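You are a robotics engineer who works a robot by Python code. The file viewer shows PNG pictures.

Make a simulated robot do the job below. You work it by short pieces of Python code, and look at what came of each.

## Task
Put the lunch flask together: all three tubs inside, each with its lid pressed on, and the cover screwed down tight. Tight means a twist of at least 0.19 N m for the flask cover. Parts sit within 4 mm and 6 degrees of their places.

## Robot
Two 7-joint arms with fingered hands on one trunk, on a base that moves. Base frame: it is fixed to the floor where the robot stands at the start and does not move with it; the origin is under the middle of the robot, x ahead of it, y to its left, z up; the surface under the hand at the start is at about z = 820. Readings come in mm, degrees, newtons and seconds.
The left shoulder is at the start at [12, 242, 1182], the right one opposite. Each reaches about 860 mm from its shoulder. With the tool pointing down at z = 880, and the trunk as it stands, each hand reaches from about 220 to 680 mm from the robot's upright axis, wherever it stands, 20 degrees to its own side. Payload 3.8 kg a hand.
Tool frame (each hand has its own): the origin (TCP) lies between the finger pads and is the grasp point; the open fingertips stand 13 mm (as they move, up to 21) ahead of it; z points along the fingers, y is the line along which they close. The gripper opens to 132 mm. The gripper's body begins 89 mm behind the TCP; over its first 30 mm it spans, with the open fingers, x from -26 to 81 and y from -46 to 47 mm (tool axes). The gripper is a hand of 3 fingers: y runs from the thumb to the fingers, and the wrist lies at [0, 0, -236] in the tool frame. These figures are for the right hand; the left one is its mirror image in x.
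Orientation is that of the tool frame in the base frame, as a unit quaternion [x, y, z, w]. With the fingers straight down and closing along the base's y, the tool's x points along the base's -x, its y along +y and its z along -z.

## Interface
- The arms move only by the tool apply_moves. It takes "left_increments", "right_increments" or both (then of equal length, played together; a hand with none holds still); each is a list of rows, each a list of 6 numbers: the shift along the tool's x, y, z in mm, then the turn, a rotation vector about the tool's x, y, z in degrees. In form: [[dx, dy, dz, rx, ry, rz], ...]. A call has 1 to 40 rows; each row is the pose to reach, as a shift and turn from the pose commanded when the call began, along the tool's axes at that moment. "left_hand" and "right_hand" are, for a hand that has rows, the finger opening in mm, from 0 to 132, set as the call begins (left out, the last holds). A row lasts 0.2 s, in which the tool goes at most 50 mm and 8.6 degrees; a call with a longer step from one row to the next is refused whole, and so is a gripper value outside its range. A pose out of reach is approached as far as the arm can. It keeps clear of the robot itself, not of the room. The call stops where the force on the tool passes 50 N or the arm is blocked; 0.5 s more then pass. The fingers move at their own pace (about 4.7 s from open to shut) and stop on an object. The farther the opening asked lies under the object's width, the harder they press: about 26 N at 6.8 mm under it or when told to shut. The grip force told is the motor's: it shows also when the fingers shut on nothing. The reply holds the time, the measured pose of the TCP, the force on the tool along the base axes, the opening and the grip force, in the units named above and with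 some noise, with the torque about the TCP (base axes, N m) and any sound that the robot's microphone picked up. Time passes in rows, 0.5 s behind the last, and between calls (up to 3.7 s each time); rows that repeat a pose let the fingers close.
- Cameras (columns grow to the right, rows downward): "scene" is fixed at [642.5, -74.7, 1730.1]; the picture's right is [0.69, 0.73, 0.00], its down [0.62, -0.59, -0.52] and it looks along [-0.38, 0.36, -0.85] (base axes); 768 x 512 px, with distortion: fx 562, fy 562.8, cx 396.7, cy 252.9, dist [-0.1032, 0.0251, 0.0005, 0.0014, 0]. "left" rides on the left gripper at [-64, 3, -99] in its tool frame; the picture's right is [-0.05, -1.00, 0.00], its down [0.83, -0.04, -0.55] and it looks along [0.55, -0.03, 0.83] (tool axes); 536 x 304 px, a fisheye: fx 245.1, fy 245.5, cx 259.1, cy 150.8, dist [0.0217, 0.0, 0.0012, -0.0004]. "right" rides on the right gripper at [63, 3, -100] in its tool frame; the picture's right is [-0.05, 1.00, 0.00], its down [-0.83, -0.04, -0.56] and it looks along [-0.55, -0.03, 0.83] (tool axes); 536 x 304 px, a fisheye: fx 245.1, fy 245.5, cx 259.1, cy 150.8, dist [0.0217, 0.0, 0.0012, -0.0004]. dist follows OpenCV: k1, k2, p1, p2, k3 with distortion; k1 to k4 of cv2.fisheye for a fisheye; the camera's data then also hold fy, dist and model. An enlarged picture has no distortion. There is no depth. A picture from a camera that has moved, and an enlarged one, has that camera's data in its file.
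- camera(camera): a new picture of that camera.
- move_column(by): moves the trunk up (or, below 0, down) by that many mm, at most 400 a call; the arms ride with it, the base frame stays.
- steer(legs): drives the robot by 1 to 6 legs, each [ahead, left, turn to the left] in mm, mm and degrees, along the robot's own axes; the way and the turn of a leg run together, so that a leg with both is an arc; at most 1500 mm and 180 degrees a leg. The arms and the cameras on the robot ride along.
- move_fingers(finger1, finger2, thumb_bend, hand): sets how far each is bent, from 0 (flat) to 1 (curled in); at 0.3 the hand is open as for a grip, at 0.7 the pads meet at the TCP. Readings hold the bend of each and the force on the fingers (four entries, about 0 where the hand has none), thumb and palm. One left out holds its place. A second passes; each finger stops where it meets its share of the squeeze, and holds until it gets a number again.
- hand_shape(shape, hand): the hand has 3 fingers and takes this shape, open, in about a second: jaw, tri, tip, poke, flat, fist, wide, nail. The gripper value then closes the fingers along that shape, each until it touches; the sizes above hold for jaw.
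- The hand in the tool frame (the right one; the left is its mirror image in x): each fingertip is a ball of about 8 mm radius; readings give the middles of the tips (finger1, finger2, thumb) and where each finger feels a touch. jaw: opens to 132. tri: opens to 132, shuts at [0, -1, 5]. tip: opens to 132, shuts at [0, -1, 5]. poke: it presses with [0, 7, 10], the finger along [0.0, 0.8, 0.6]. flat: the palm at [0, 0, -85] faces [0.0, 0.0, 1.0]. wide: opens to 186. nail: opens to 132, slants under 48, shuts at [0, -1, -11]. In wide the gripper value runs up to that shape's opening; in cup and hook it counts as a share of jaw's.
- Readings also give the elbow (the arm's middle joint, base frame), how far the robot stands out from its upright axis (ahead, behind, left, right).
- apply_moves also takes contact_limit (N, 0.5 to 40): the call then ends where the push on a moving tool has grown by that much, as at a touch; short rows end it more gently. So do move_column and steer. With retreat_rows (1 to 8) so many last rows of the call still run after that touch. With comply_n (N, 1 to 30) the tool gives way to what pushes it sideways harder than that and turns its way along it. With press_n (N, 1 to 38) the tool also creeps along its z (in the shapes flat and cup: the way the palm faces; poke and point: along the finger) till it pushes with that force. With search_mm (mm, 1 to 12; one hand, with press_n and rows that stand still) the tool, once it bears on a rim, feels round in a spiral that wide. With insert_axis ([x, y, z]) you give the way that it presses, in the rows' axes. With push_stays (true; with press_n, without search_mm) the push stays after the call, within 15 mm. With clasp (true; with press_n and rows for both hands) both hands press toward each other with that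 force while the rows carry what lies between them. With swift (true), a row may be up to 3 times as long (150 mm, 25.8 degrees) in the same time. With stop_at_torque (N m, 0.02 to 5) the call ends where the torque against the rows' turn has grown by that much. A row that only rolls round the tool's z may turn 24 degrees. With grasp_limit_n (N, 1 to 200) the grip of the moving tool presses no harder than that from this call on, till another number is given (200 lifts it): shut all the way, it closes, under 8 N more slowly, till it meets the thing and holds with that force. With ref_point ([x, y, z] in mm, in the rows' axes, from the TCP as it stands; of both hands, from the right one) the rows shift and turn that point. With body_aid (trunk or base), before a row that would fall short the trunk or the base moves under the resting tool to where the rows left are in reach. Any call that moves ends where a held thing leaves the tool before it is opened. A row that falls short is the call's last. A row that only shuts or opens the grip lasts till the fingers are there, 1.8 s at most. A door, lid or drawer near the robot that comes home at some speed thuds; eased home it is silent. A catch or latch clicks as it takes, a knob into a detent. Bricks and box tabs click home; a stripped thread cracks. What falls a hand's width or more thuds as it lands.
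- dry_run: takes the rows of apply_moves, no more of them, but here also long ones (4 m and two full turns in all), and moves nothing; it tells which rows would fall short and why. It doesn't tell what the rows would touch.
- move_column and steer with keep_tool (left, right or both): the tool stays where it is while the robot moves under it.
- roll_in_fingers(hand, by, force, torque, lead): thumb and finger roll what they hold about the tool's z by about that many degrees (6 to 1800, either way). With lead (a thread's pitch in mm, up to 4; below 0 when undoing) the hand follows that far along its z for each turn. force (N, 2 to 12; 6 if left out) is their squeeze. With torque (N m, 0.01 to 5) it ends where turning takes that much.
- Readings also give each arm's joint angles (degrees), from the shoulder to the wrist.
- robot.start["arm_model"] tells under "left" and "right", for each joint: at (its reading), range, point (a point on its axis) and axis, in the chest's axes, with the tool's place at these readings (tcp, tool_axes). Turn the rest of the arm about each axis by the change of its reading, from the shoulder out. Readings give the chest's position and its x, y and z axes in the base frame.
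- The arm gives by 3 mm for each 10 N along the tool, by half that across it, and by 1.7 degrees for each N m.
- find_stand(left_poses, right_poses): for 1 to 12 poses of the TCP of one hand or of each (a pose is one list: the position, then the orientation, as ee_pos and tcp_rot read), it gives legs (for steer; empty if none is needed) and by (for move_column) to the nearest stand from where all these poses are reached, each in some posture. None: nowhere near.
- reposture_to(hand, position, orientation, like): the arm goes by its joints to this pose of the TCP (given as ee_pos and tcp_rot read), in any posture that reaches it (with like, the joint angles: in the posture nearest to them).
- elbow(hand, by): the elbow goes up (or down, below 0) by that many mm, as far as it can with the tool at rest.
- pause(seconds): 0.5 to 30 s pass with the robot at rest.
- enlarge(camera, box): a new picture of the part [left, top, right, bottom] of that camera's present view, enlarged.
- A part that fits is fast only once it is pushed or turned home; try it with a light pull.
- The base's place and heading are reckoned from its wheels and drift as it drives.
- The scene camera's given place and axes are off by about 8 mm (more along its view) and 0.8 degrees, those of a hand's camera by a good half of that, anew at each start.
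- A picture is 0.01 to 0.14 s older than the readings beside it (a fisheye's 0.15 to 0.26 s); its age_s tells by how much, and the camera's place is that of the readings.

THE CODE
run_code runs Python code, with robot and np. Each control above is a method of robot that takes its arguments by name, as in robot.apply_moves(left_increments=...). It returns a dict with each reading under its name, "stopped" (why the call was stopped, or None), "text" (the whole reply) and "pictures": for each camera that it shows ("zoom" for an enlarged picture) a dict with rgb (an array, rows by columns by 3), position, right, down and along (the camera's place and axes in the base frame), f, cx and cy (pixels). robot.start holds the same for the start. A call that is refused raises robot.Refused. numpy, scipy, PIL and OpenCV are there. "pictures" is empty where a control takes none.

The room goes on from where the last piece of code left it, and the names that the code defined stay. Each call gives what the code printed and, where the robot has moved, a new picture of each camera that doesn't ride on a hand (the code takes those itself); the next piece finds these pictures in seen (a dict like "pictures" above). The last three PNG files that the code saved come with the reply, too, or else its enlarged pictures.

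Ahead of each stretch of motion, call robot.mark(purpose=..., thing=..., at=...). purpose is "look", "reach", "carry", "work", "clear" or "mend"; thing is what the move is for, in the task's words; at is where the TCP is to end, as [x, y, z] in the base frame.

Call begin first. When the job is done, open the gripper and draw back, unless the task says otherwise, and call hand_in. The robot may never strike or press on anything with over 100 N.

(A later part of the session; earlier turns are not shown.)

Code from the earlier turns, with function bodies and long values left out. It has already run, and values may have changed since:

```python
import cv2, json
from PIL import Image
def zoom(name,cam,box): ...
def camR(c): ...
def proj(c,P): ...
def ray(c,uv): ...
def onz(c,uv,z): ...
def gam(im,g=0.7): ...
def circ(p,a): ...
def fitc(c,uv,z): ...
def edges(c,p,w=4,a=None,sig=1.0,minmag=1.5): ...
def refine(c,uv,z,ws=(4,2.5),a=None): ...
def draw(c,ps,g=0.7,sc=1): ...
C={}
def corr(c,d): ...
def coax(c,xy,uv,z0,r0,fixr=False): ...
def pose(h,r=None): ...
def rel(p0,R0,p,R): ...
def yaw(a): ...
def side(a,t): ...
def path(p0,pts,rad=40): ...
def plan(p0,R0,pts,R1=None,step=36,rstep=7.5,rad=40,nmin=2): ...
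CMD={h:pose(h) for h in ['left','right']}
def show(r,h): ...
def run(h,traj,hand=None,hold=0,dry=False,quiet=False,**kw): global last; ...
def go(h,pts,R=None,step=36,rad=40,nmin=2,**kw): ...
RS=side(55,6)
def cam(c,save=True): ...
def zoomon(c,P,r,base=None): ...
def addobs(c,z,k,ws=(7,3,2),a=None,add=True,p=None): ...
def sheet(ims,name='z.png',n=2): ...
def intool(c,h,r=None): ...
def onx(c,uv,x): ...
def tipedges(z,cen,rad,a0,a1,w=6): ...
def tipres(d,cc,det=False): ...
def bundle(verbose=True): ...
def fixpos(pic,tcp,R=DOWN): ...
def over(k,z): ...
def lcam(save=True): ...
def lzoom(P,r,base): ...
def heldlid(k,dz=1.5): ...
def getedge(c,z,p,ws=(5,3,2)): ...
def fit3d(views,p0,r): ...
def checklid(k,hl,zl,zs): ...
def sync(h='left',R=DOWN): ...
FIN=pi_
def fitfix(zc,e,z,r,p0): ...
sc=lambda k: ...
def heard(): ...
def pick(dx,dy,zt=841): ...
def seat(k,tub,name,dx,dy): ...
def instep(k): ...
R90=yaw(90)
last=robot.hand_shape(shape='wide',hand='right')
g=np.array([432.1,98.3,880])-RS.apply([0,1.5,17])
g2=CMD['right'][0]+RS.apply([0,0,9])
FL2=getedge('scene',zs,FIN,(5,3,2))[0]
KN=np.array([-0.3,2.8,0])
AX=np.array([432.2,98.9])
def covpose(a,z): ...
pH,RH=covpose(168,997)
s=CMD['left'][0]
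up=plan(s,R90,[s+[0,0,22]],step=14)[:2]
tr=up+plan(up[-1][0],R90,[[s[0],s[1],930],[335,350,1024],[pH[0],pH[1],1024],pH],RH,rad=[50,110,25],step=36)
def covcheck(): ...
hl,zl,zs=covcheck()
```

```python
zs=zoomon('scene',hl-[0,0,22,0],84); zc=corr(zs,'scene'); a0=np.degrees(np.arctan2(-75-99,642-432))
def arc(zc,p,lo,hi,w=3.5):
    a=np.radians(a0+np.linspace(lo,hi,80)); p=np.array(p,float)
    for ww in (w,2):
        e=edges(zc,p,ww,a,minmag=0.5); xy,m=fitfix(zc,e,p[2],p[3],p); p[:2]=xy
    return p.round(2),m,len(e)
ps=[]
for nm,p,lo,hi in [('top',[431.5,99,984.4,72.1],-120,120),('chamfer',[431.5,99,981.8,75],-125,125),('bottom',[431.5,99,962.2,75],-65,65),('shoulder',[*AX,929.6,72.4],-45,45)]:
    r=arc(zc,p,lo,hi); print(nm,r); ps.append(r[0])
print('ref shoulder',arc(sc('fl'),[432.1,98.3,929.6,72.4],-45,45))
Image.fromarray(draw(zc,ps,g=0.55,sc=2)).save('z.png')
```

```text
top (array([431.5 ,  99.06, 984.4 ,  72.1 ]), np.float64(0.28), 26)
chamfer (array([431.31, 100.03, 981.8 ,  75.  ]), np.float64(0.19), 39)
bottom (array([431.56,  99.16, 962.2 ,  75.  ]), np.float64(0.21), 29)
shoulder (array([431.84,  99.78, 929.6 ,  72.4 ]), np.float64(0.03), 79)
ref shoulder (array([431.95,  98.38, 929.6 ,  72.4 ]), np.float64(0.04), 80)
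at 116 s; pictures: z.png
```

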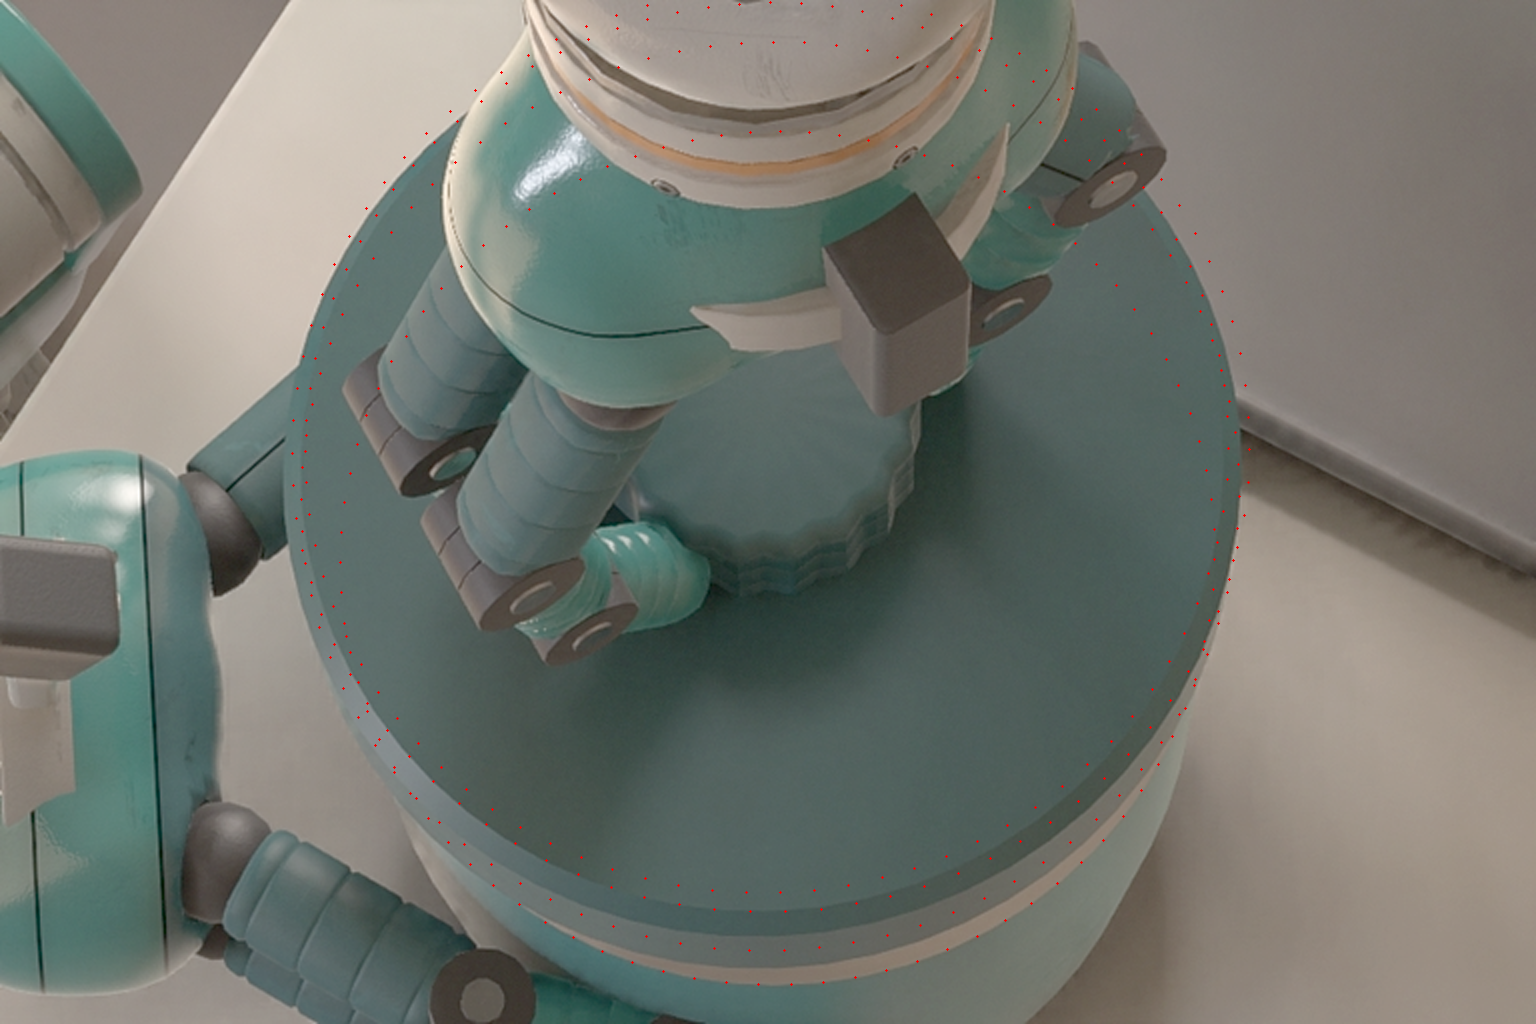

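```python
ps=[]
for nm,uv_,z,r,lo,hi in [('top',[(775,910),(300,480),(1225,480)],984.4,72.1,-110,110),('chamfer',[(283,480),(1241,480),(775,937)],981.8,75,-120,120),('bottom',[(775,968),(560,918),(1000,910)],962.2,75,-50,50)]:
    xy,_=fitfix(zc,np.array(uv_)/2-.25,z,r,np.array([432,99.])); r_=arc(zc,[*xy,z,r],lo,hi); print(nm,xy,r_); ps.append(r_[0])
e=edges(zc,ps[1],3,np.radians(a0+np.linspace(-125,125,100)),minmag=0.5); print(fitc(zc,e,981.8)[0])
Image.fromarray(draw(zc,ps,g=0.55,sc=2)).save('z.png')
```

```text
top [433.02  96.89] (array([432.85,  96.78, 984.4 ,  72.1 ]), np.float64(0.07), 79)
chamfer [433.19  96.54] (array([432.98,  96.62, 981.8 ,  75.  ]), np.float64(0.07), 77)
bottom [434.17  98.22] (array([432.88,  96.75, 962.2 ,  75.  ]), np.float64(0.03), 78)
[433.14586987  96.5214093  981.8         74.83831768]
at 116 s; pictures: z.png
```

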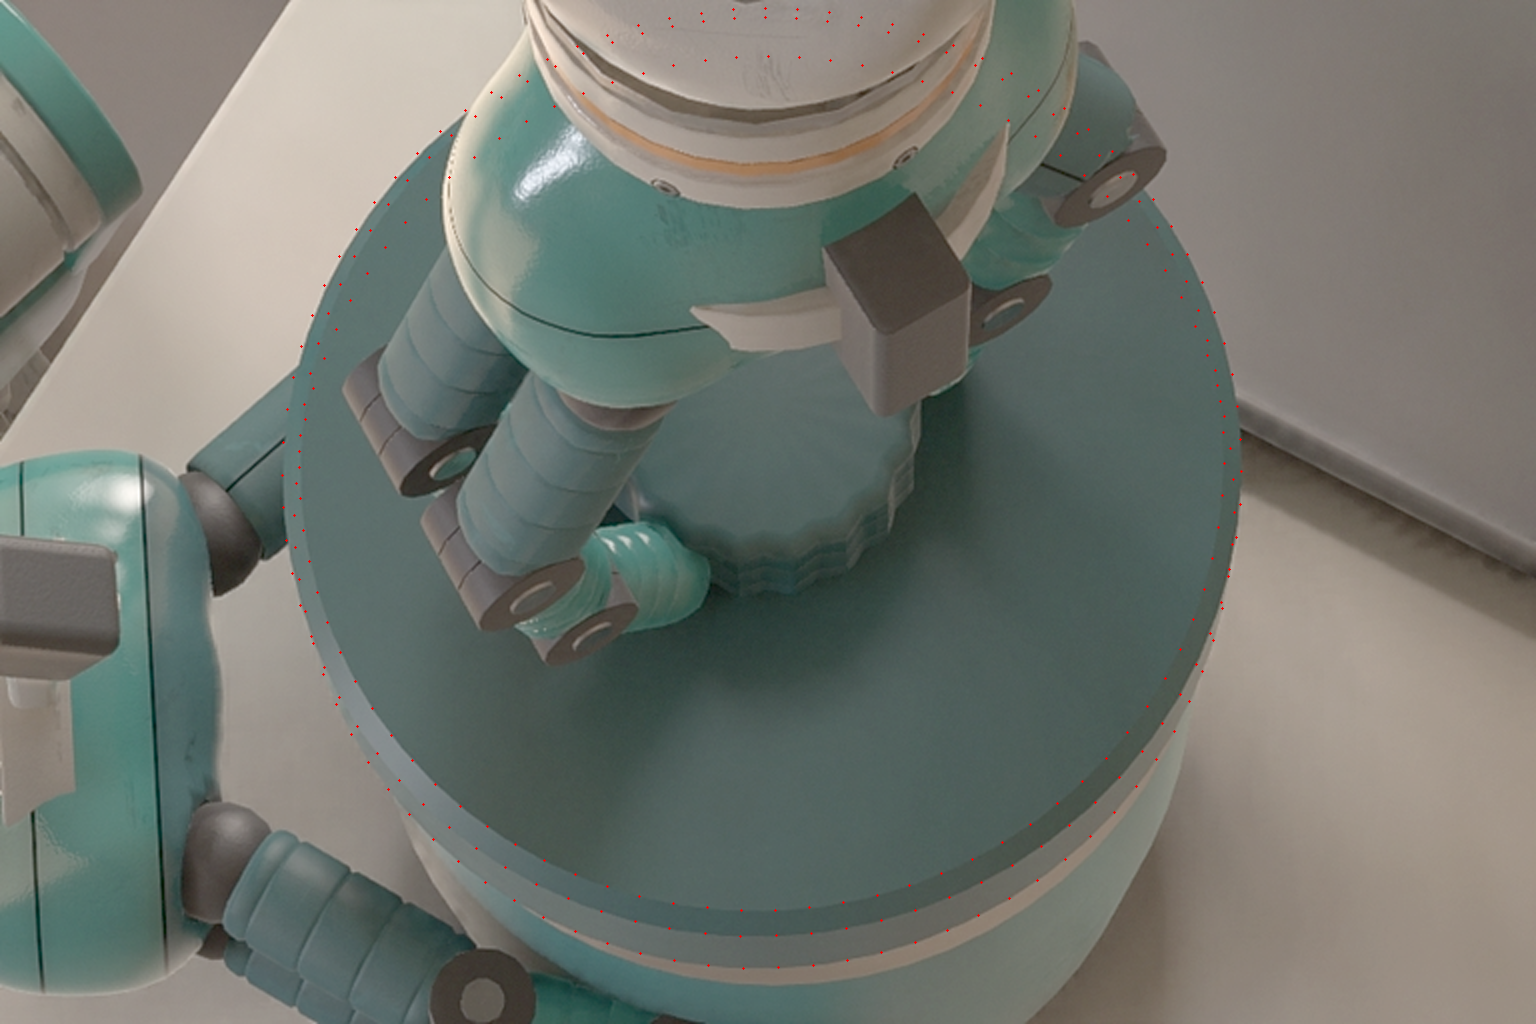

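```python
t=CMD['left'][0]+[-0.6,2.7,0]
go('left',[[t[0],t[1],993],[t[0],t[1],964]],step=3,rad=2,contact_limit=4)
print(last['right_force'],last['right_ft_torque'])
def covscene(zt=None):
    t,R=pose('left'); zt=zt or t[2]-14.5
    zs=zoomon('scene',[432,99,zt-15],86); zc=corr(zs,'scene'); out=[]
    for nm,p,lo,hi in [('top',[432,99.5,zt,72.1],-110,110),('chamfer',[432,99.5,zt-2.6,75],-120,120),('bottom',[432,99.5,zt-22.2,75],-50,50)]:
        r=arc(zc,p,lo,hi,5); print(nm,r); out.append(r[0])
    Image.fromarray(draw(zc,out,g=0.55)).save('z.png')
covscene(); pr=cam('right')
```

```text
t 118.7 stopped stopped in row 10 (left hand): the force on the tool changed by as much as was asked; the commanded pose now lies on the row's line, as far along as the tool got
   ee_pos [432.4, 103.9, 979.7]
   tcp_rot [0.994, -0.105, 0.001, 0.002]
   force [-0.2, 1.8, 0.5]
   ft_torque [-0.07, 0.0, 0.01]
   gripper_width 38.5
   gripper_force 26.0
   finger forces [13.1, 13.0, 0.1, 0.0, 25.4, 0.1]
   fingertips [[-11.7, 29.3, 5.2], [12.8, 28.0, 4.9], [-0.1, -25.7, 3.6]]
   joint angles [84.4, 48.3, -63.0, 104.2, -90.8, 95.7, 150.8]
   elbow [315.6, 377.5, 1184.4]
  > left_touch: [[-10.1, 23.6, 5.0], [9.7, 24.2, 6.6], [-1.0, -21.0, 3.9]]
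  > right_touch: [[12.0, 66.9, 0.0], [-10.8, 65.5, -0.3], [-1.0, -64.1, -29.0]]
  > left joints allow a turn about the tool's z of: [320.0, -20.0]
  > stopped in row 10 (left hand): the force on the tool changed by as much as was asked; the commanded pose now lies on the row's line, as far along as the tool got
[0.7, -1.0, 0.1] [-0.01, -0.02, -0.05]
top (array([432.13,  99.99, 965.2 ,  72.1 ]), np.float64(0.05), 78)
chamfer (array([432.26,  99.84, 962.6 ,  75.  ]), np.float64(0.04), 78)
bottom (array([432.13,  99.95, 943.  ,  75.  ]), np.float64(0.03), 80)
at 119 s; pictures: scene, z.png, right.png
```

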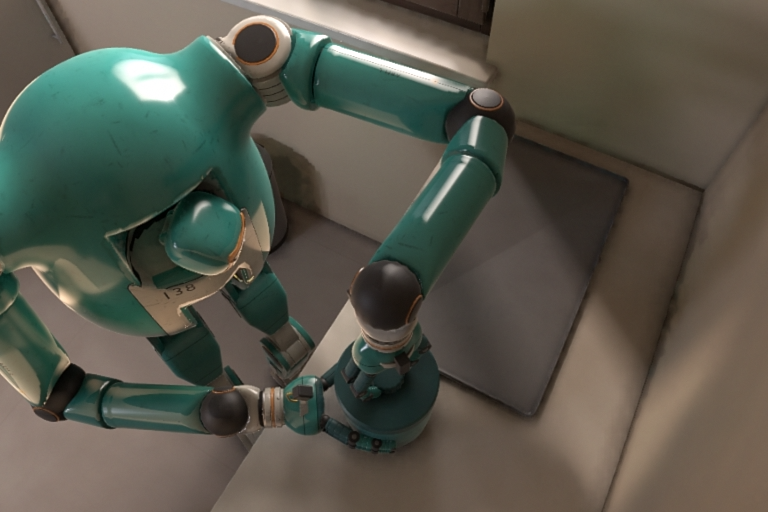

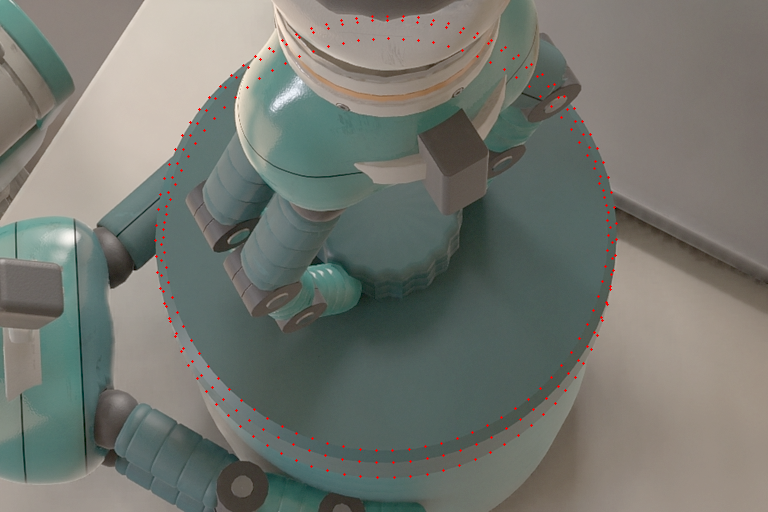

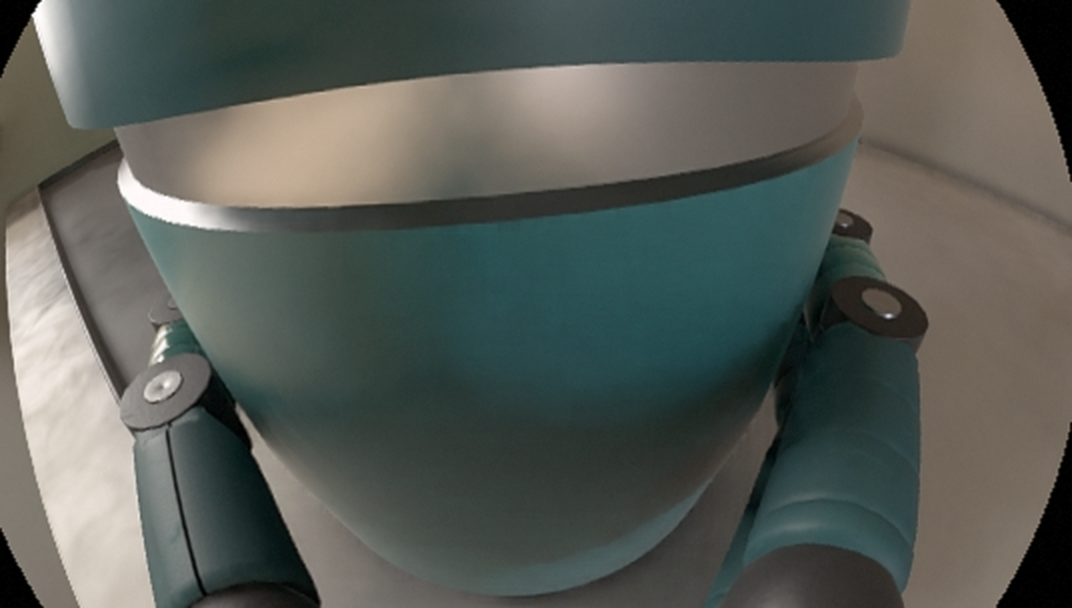

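```python
KN=np.array([-0.6,2.5,0]); YAW=168.0
robot.mark(purpose='work',thing='flask cover',at=[432,100,970])
def curyaw(ref):
    x=pose('left')[1].apply([-1,0,0]); a=np.degrees(np.arctan2(x[1],x[0])); return ref+(a-ref+180)%360-180
def screw(deg,stp=8.0,tq=0.3,press=5):
    global last,YAW
    n=int(np.ceil(deg/stp)); rows=[[0,0,0,0,0,deg*(i+1)/n] for i in range(n)]
    j0=last['left_joint angles'][6]
    last=robot.apply_moves(left_increments=rows,ref_point=KN.tolist(),press_n=press,stop_at_torque=tq)
    YAW=curyaw(YAW+last['left_joint angles'][6]-j0); show(last,'left'); print('yaw',YAW,'right',last['right_force'],last['right_ft_torque'],last['right_finger forces'],last['right_ee_pos'])
screw(96)
pr=cam('right')
```

```text
t 121.5 stopped None
   ee_pos [433.3, 100.9, 977.9]
   tcp_rot [-0.586, 0.81, 0.002, 0.0]
   force [-1.7, -1.8, 2.7]
   ft_torque [-0.06, 0.04, 0.06]
   gripper_width 38.5
   gripper_force 25.9
   finger forces [13.0, 15.1, 0.0, 0.0, 26.0, 0.0]
   fingertips [[-11.7, 29.3, 5.2], [12.8, 28.0, 4.9], [-0.1, -25.7, 3.6]]
   joint angles [84.9, 47.4, -63.7, 103.3, -90.7, 95.7, 54.7]
   elbow [317.1, 371.2, 1186.5]
  > left_touch: [[-10.7, 23.7, 4.7], [8.6, 23.4, 6.2], [0.9, -21.1, 5.0]]
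  > right_touch: [[11.2, 67.0, -0.5], [-11.2, 66.4, -0.3], [0.1, -63.9, -29.9]]
  > left joints allow a turn about the tool's z of: [220.0, -120.0]
yaw 71.76800854696842 right [1.6, 0.1, 0.7] [-0.04, -0.05, -0.1] [8.7, 12.5, 0.1, 0.0, 19.2, 0.1] [428.6, 92.3, 880.8]
at 121 s; pictures: scene, right.png
```

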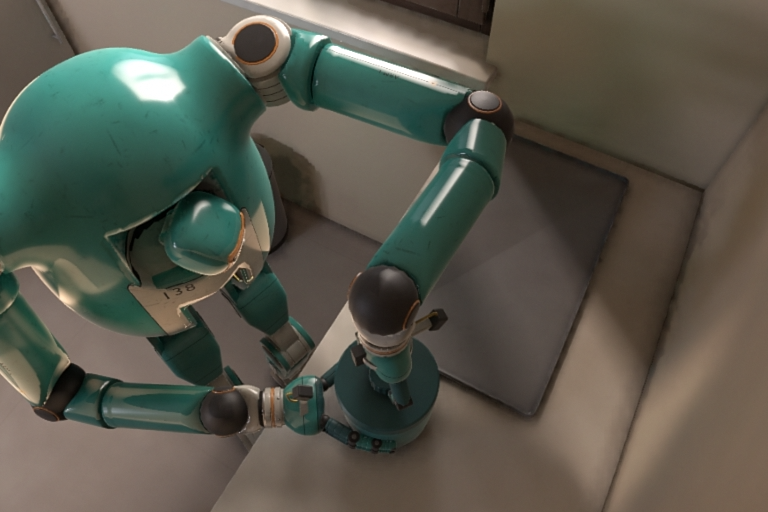

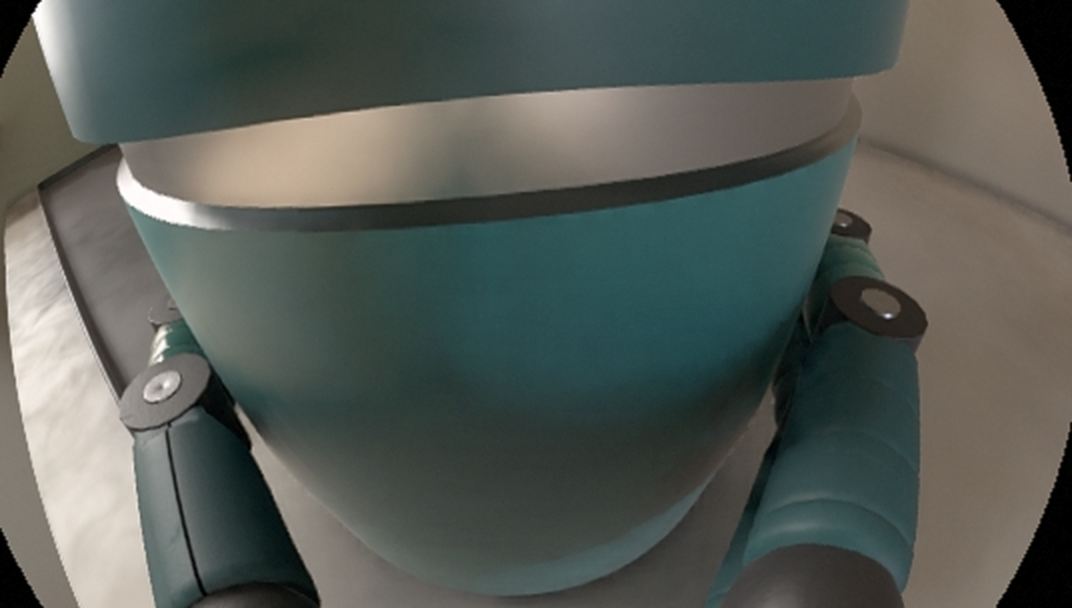

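```python
screw(216,stp=6,tq=0.25)
pr=cam('right'); p22=lcam(True)
```

```text
t 129.1 stopped None
   ee_pos [429.3, 105.3, 974.4]
   tcp_rot [0.951, 0.309, 0.001, 0.0]
   force [-0.7, -1.2, 2.7]
   ft_torque [-0.03, -0.01, 0.04]
   gripper_width 38.5
   gripper_force 25.6
   finger forces [14.3, 13.7, 0.0, 0.0, 27.3, 0.1]
   fingertips [[-11.7, 29.3, 5.2], [12.8, 28.0, 4.9], [-0.1, -25.7, 3.6]]
   joint angles [84.6, 48.6, -64.3, 104.8, -90.9, 94.7, -160.8]
   elbow [317.0, 382.0, 1185.6]
  > left_touch: [[-9.5, 24.1, 5.8], [9.4, 22.6, 4.5], [-0.8, -20.8, 5.0]]
  > right_touch: [[11.1, 68.0, -1.3], [-11.5, 65.8, 0.4], [0.2, -63.9, -29.0]]
  > left joints allow a turn about the tool's z of: [10.0, -330.0]
yaw -143.99981712447155 right [1.0, -0.3, 1.0] [-0.05, -0.06, -0.09] [7.2, 12.6, 0.0, 0.1, 19.0, 0.0] [428.5, 92.5, 880.8]
at 129 s; pictures: scene, right.png, left.png
```

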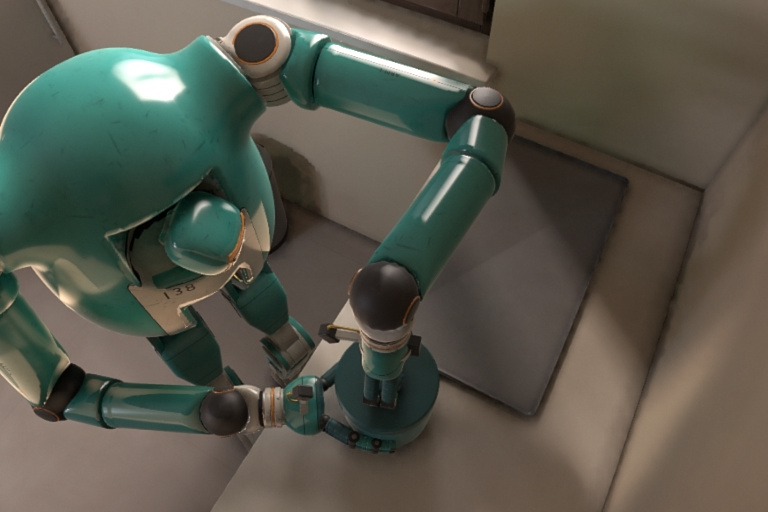

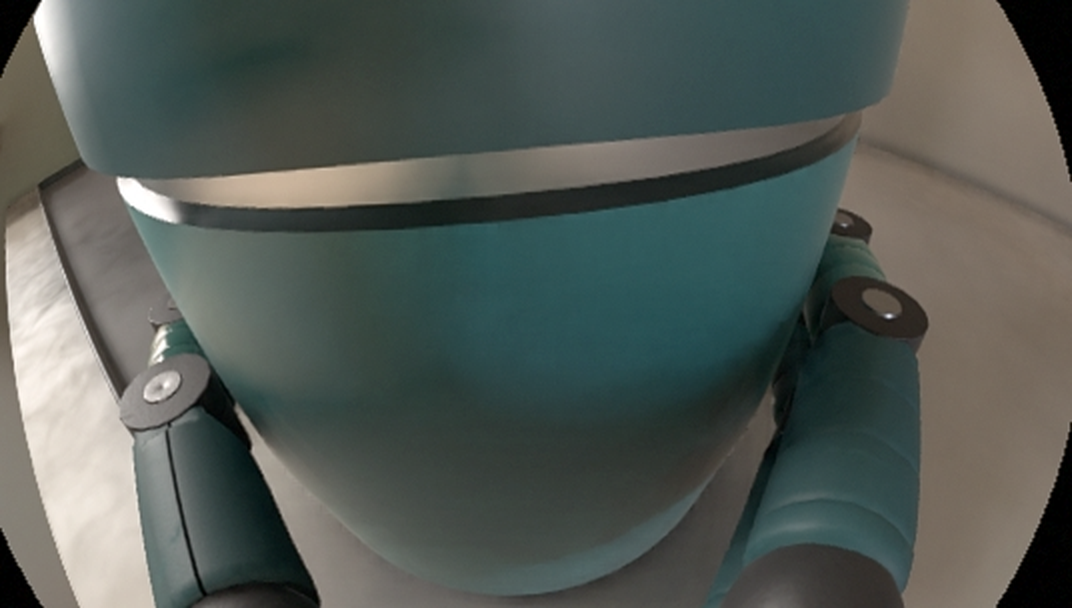

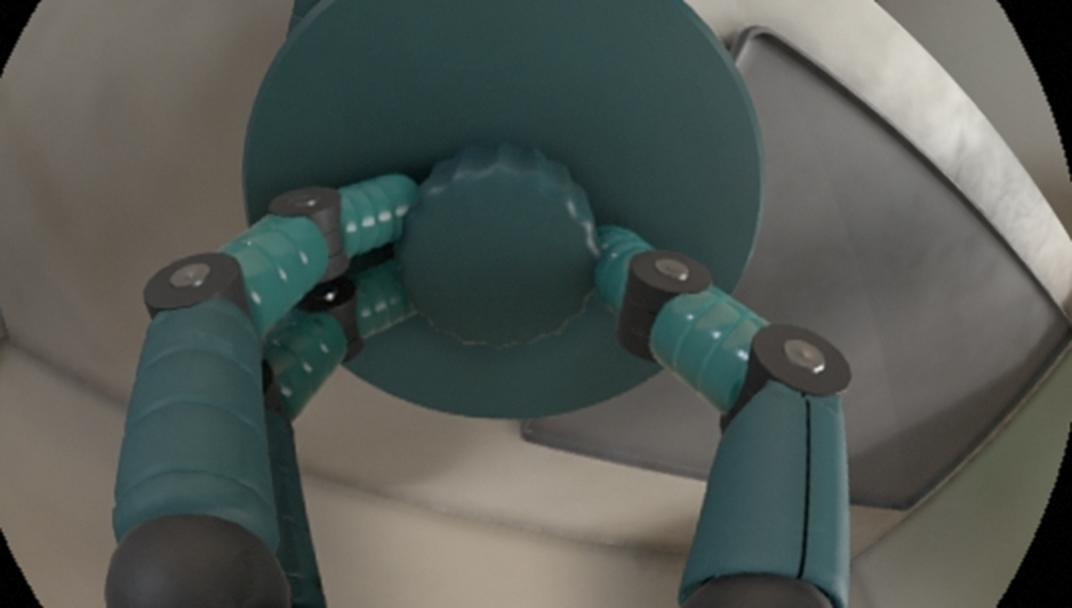

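```python
rows=[[0,0,-1,0,0,0],[0,0,-1.5,0,0,0],[0,0,-2,0,0,0],[0,0,-4,0,0,0],[0,0,-4.5,0,0,0]]
ang=np.cumsum([8,16,22,22,22,22,22,22,22,22,20,14,6])
rows+=[[0,0,-4.5 if i<11 else -2.5,0,0,-float(a)] for i,a in enumerate(ang)]
try:
    last=robot.apply_moves(left_increments=rows,left_hand=60,ref_point=KN.tolist()); show(last,'left'); YAW=curyaw(YAW+240)
    p23=lcam(True); pr=cam('right')
except robot.Refused as e: print('refused',e)
```

```text
refused row 17 steps farther than a row can; nothing moved
at 129 s; pictures: scene
```

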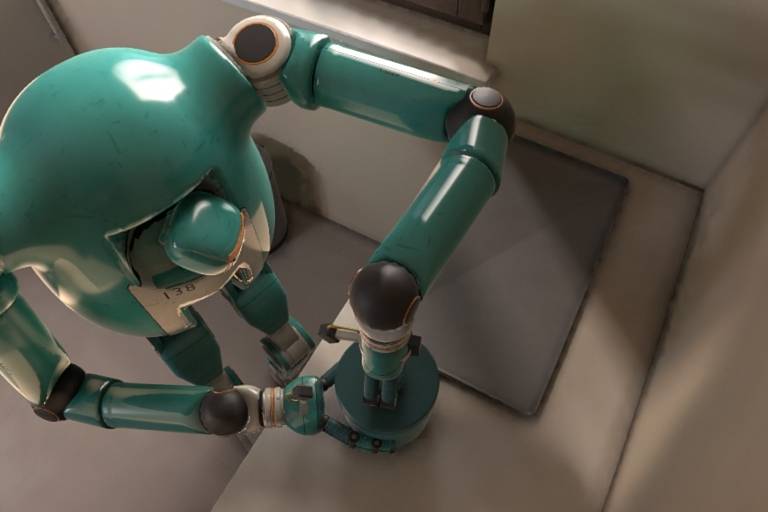

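```python
rows=rows[:5]+[[0,0,-4.5 if i<12 else -2.5,0,0,-float(a)] for i,a in enumerate(ang)]
last=robot.apply_moves(left_increments=rows,left_hand=60,ref_point=KN.tolist()); show(last,'left'); YAW=curyaw(YAW+240)
p23=lcam(True); pr=cam('right')
t,R=pose('left'); hl=np.r_[t+R.apply(KN+[0,0,14.5]),72.1]; zl=lzoom(hl,80,p23); pl,el=getedge('left',zl,hl); f3=fit3d([(corr(zl,'left'),el)],hl,72.1); print(f3,R.inv().apply(f3[0][:3]-t))
```

```text
t 133.2 stopped None
   ee_pos [433.4, 101.5, 974.0]
   tcp_rot [0.745, -0.667, 0.001, -0.003]
   force [0.0, -0.6, -0.3]
   ft_torque [0.0, -0.01, -0.02]
   gripper_width 60.4
   gripper_force 0.1
   finger forces [0.0, 0.0, 0.0, 0.1, 0.0, 0.0]
   fingertips [[-12.3, 38.1, 4.8], [11.5, 38.6, 5.2], [0.3, -39.0, 3.2]]
   joint angles [83.3, 47.1, -62.1, 103.8, -92.2, 96.7, 79.2]
   elbow [320.3, 376.5, 1177.9]
  > right_touch: [[11.9, 66.9, -1.5], [-10.4, 65.5, 0.0], [0.0, -64.5, -29.2]]
  > left joints allow a turn about the tool's z of: [250.0, -90.0]
(array([431.4 , 102.48, 960.14,   0.01,   0.04]), np.float64(0.03)) [-1.15951908  1.96031498 13.85181146]
at 133 s; pictures: scene, left.png, right.png
```

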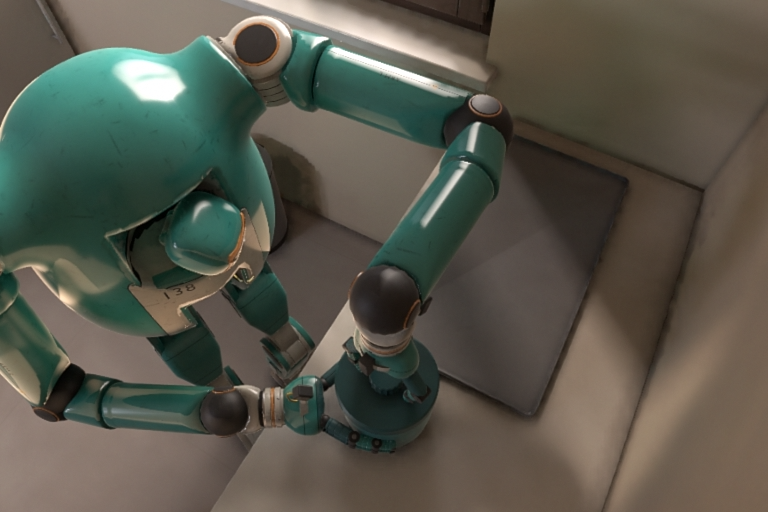

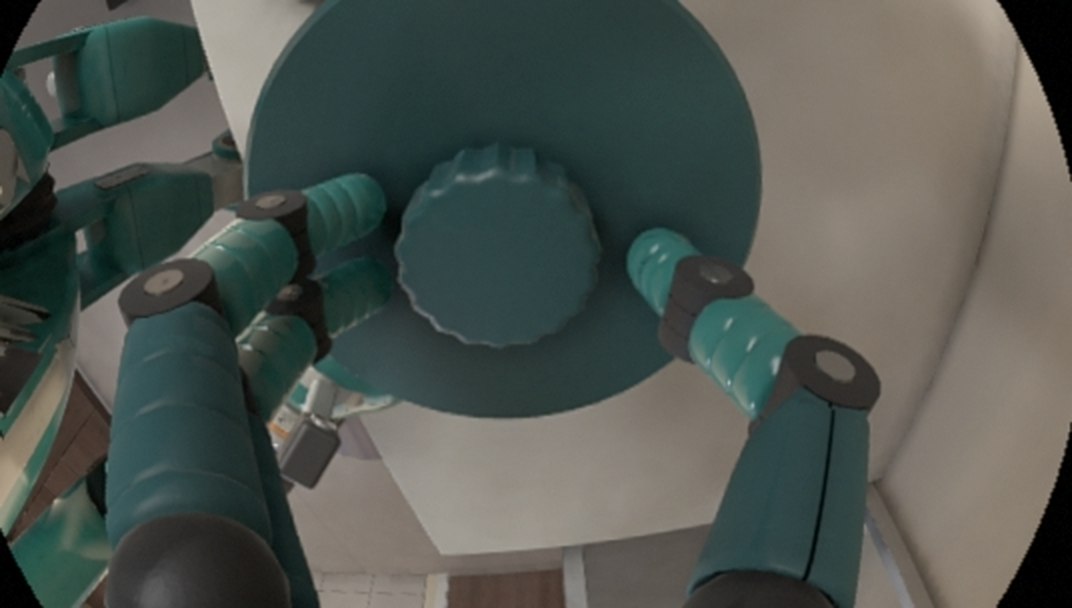

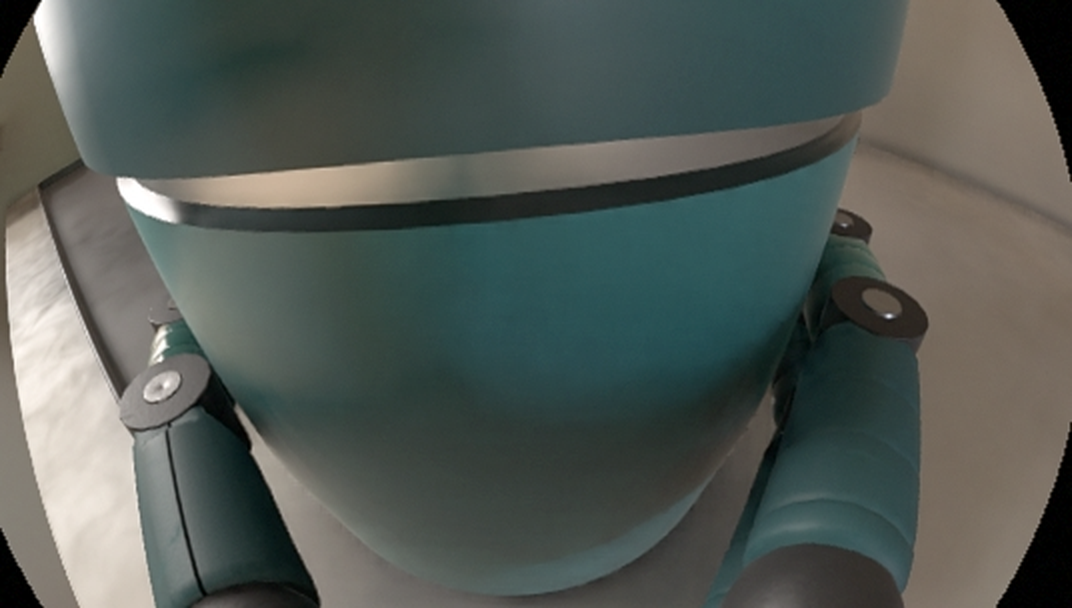

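```python
last=robot.apply_moves(left_increments=[[0,0,0,0,0,0]]*3,left_hand=0)
print(last['left_gripper_width'],last['left_finger forces'],last['left_force'],last['left_ft_torque'],last.get('left_touch'))
assert last['left_gripper_force']>20
p24=lcam(False)
screw(160,stp=4,tq=0.25)
pr=cam('right'); p25=lcam(False)
sheet([cv2.resize(gam(p['rgb'][50:190,170:340],0.55),None,fx=4,fy=4,interpolation=cv2.INTER_CUBIC) for p in (p24,p25)])
```

```text
38.9 [12.8, 12.8, 0.1, 0.1, 24.7, 0.0] [0.5, -0.5, -0.5] [-0.01, 0.04, 0.04] [[-8.9, 24.9, 4.7], [8.5, 23.7, 5.1], [1.0, -20.3, 4.8]]
t 143.3 stopped None
   ee_pos [429.0, 101.8, 971.5]
   tcp_rot [0.529, 0.849, 0.001, 0.001]
   force [-2.1, 0.0, 4.5]
   ft_torque [0.03, 0.03, 0.03]
   gripper_width 39.2
   gripper_force 25.8
   finger forces [12.4, 13.0, 0.0, 0.0, 26.8, 0.0]
   fingertips [[-11.3, 29.2, 5.3], [12.0, 28.6, 5.2], [0.1, -26.3, 4.3]]
   joint angles [83.9, 47.8, -63.7, 104.9, -91.5, 95.1, -80.1]
   elbow [318.5, 378.4, 1181.2]
  > left_touch: [[-9.0, 23.7, 5.1], [8.3, 24.3, 4.6], [0.4, -20.2, 3.7]]
  > right_touch: [[12.1, 67.1, -1.3], [-11.3, 65.7, -0.7], [-0.1, -64.0, -28.0]]
  > left joints allow a turn about the tool's z of: [90.0, -250.0]
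yaw -63.852960642807346 right [2.2, -1.0, -0.1] [0.02, -0.03, -0.06] [6.0, 13.5, 0.0, 0.1, 18.0, 0.1] [428.5, 92.6, 880.8]
at 143 s; pictures: scene, right.png, z.png
```

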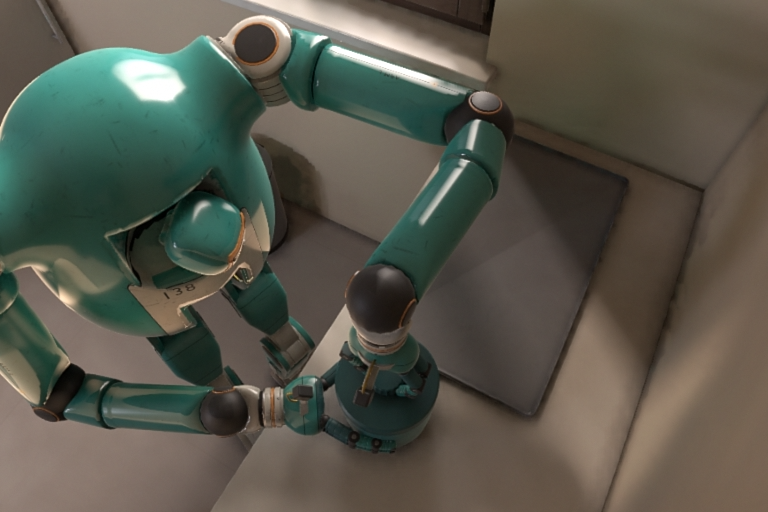

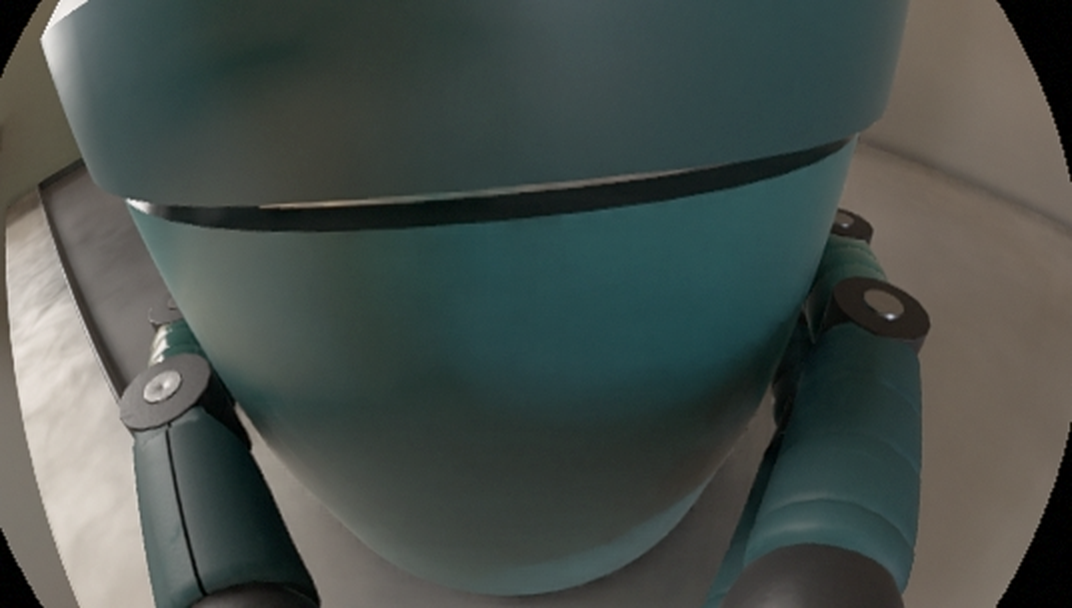

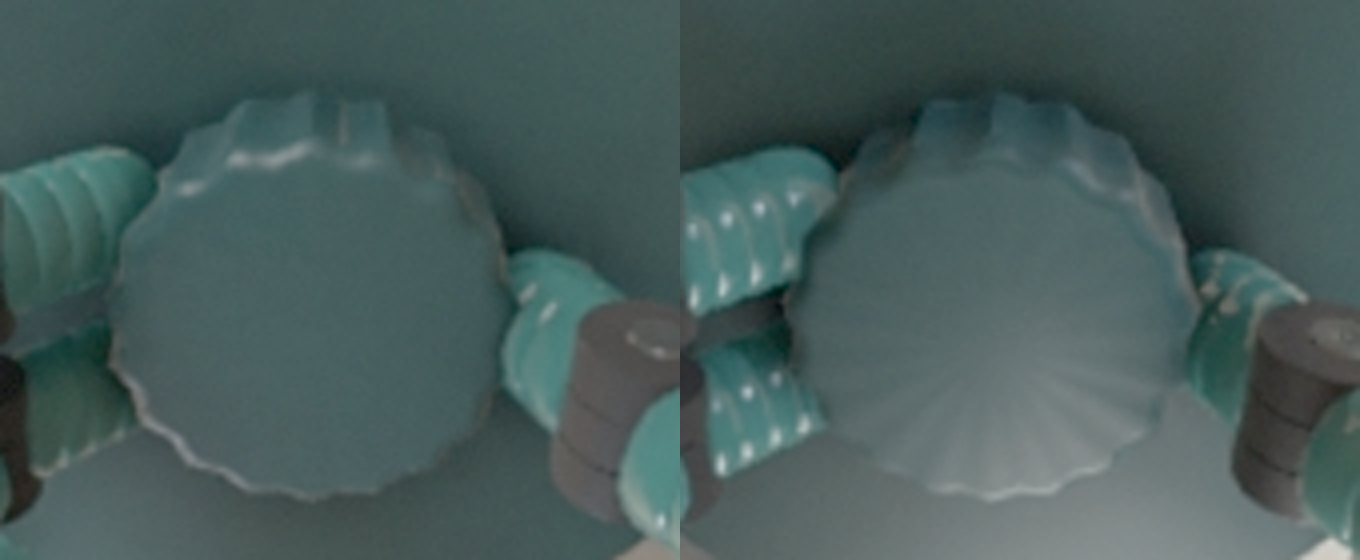

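```python
screw(84,stp=3,tq=0.27)
pr=cam('right'); p26=lcam(False)
sheet([cv2.resize(gam(p['rgb'][50:190,170:340],0.55),None,fx=4,fy=4,interpolation=cv2.INTER_CUBIC) for p in (p25,p26)])
```

```text
t 149.0 stopped stopped in row 22 (left hand): the torque grew by the amount asked; the commanded pose is now the measured one
   ee_pos [429.0, 104.4, 970.3]
   tcp_rot [0.89, 0.455, 0.001, 0.001]
   force [-0.2, -0.3, 0.3]
   ft_torque [0.0, 0.01, 0.16]
   gripper_width 39.2
   gripper_force 26.2
   finger forces [12.4, 13.9, 0.1, 0.0, 26.0, 0.1]
   fingertips [[-11.3, 29.2, 5.3], [11.7, 28.7, 5.0], [0.1, -26.3, 4.3]]
   joint angles [84.0, 48.5, -64.0, 105.2, -91.3, 94.6, -142.3]
   elbow [316.6, 380.2, 1185.8]
  > left_touch: [[-8.7, 23.9, 5.3], [8.9, 24.4, 5.1], [-0.2, -20.1, 3.6]]
  > right_touch: [[13.0, 67.5, -0.9], [-10.8, 65.2, 0.4], [-0.1, -64.1, -29.1]]
  > left joints allow a turn about the tool's z of: [30.0, -310.0]
  > stopped in row 22 (left hand): the torque grew by the amount asked; the commanded pose is now the measured one
yaw -125.84443003211715 right [0.2, -0.3, 0.3] [0.03, 0.04, -0.1] [5.8, 13.0, 0.0, 0.1, 18.7, 0.0] [428.5, 92.6, 880.9]
at 149 s; pictures: scene, right.png, z.png
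```

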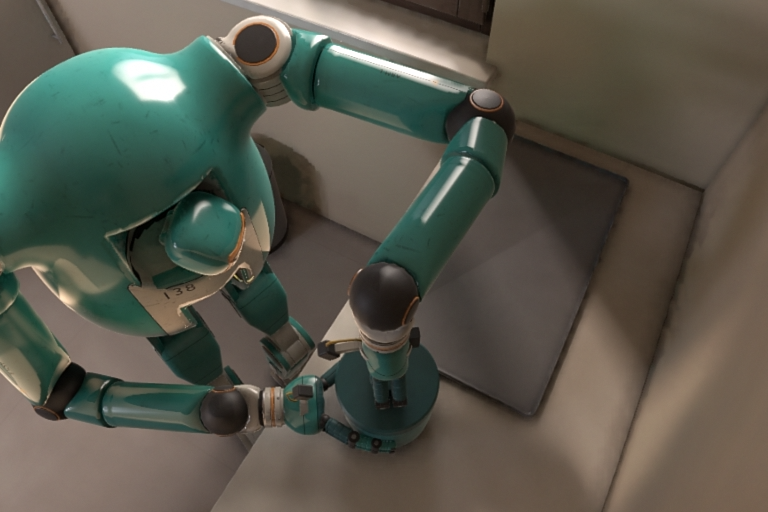

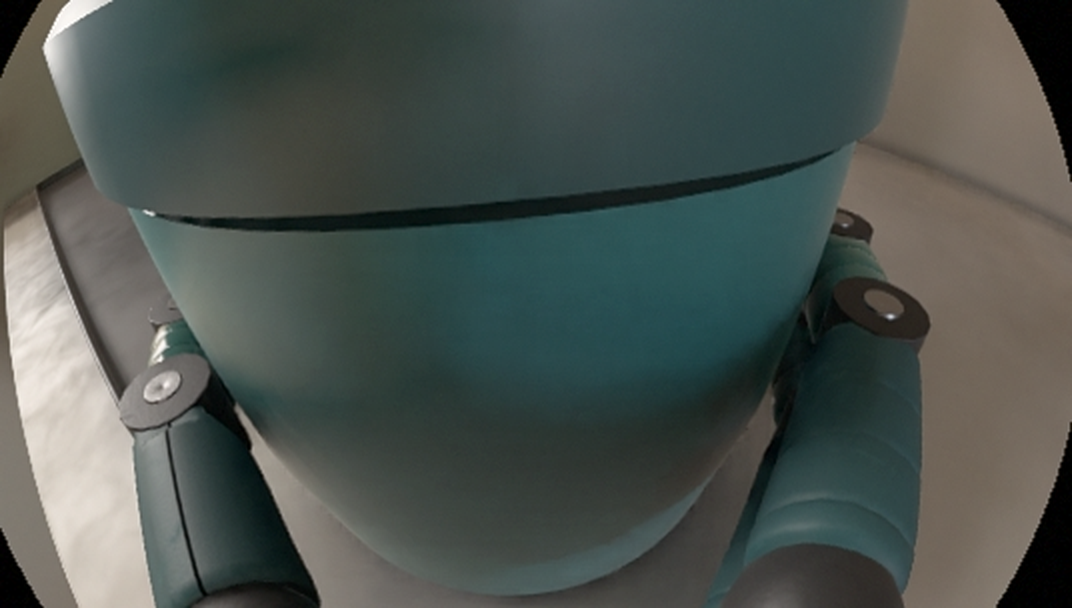

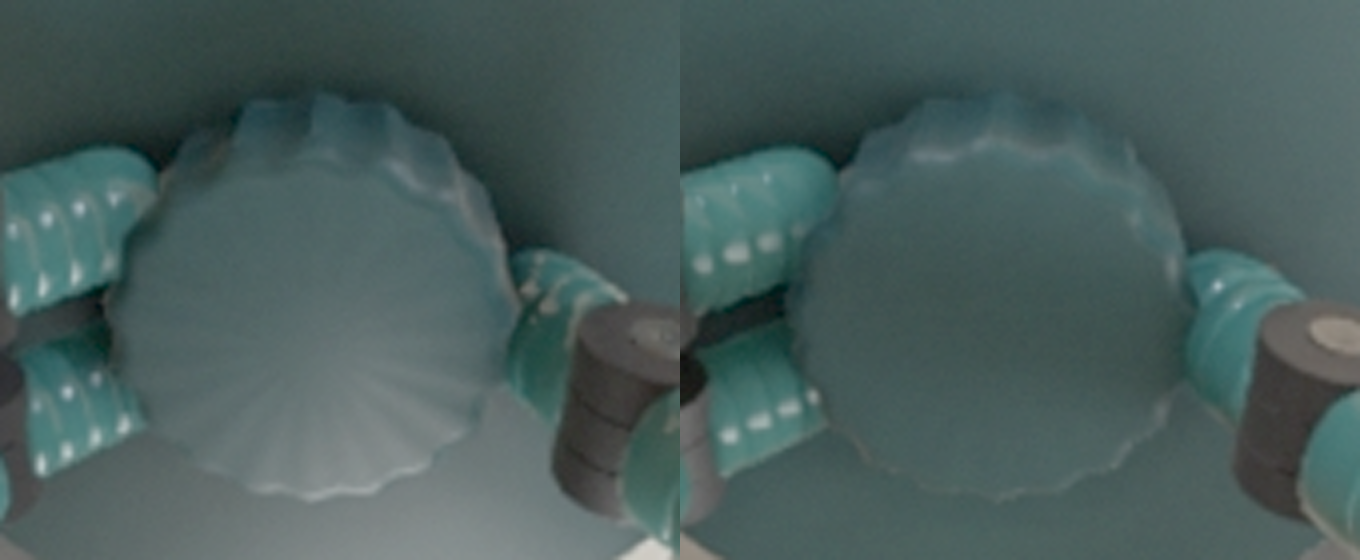

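```python
rows=[[0,0,0,0,0,a] for a in (0.5,1.0,1.5,2.0)]
last=robot.apply_moves(left_increments=rows,ref_point=KN.tolist(),stop_at_torque=0.24); show(last,'left'); print(curyaw(YAW),last['right_ft_torque'],last['right_force'])
```

```text
t 150.1 stopped None
   ee_pos [429.2, 104.6, 970.3]
   tcp_rot [0.897, 0.442, 0.001, 0.001]
   force [-1.0, 0.2, 0.6]
   ft_torque [0.02, 0.0, 0.35]
   gripper_width 39.2
   gripper_force 26.5
   finger forces [12.3, 14.1, 0.0, 0.0, 24.3, 0.0]
   fingertips [[-11.3, 29.2, 5.3], [11.7, 28.7, 5.0], [0.1, -26.3, 4.3]]
   joint angles [84.0, 48.5, -64.1, 105.1, -91.4, 94.6, -144.1]
   elbow [316.6, 380.2, 1185.8]
  > left_touch: [[-9.1, 24.3, 4.7], [9.2, 24.5, 4.8], [-1.2, -20.1, 4.0]]
  > right_touch: [[12.4, 66.6, -1.3], [-10.7, 65.9, 0.0], [0.5, -64.1, -29.2]]
  > left joints allow a turn about the tool's z of: [20.0, -320.0]
-127.53605031569299 [-0.03, -0.01, -0.08] [0.4, -1.1, -0.5]
at 150 s; pictures: scene
```

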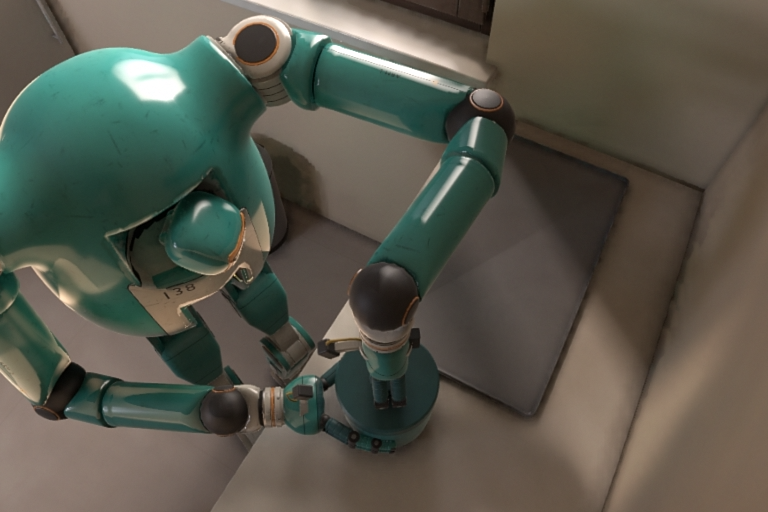

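```python
CMD['left']=pose('left'); s=CMD['left'][0]
robot.mark(purpose='clear',thing='flask cover',at=[400,230,1080])
tr=[CMD['left']]*3+plan(*CMD['left'],[[s[0],s[1],1060],[400,230,1080]],rad=55,step=28)
run('left',tr,hand=90,quiet=True); print(last['stopped'],last['left_ee_pos'],last['left_gripper_width'],heard())
assert not last['stopped']
CMD['right']=pose('right'); s=CMD['right'][0]; e=s-RS.apply([0,0,135])+[0,0,15]
robot.mark(purpose='clear',thing='lunch flask',at=e.round(0).tolist())
tr=[CMD['right']]*4+plan(*CMD['right'],[e],step=24)
run('right',tr,hand=180,quiet=True); print(last['stopped'],last['right_ee_pos'],last['right_gripper_width'],heard())
zs=zoomon('scene',[432,99,935],90); zc=corr(zs,'scene'); out=[]
for nm,p,lo,hi in [('top',[432,99.8,953.2,72.1],-180,180),('bottom',[432,99.8,931,75],-50,50)]:
    r=arc(zc,p,lo,hi,5); print(nm,r); out.append(r[0])
print(fit3d([(zc,edges(zc,out[0],2,minmag=0.5))],out[0],72.1))
zr=robot.enlarge(camera='right',box=[150,0,360,90])['pictures']['zoom']
sheet([draw(zc,out,g=0.6),gam(zr['rgb'])])
```

```text
None [402.5, 230.5, 1080.8] 90.5 []
None [352.5, -17.8, 908.1] 179.0 []
top (array([431.26, 101.  , 953.2 ,  72.1 ]), np.float64(0.23), 80)
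bottom (array([431.53, 100.83, 931.  ,  75.  ]), np.float64(0.03), 80)
(array([431.86, 100.56, 955.31,   0.14,  -0.04]), np.float64(0.03))
at 158 s; pictures: scene, z.png
```

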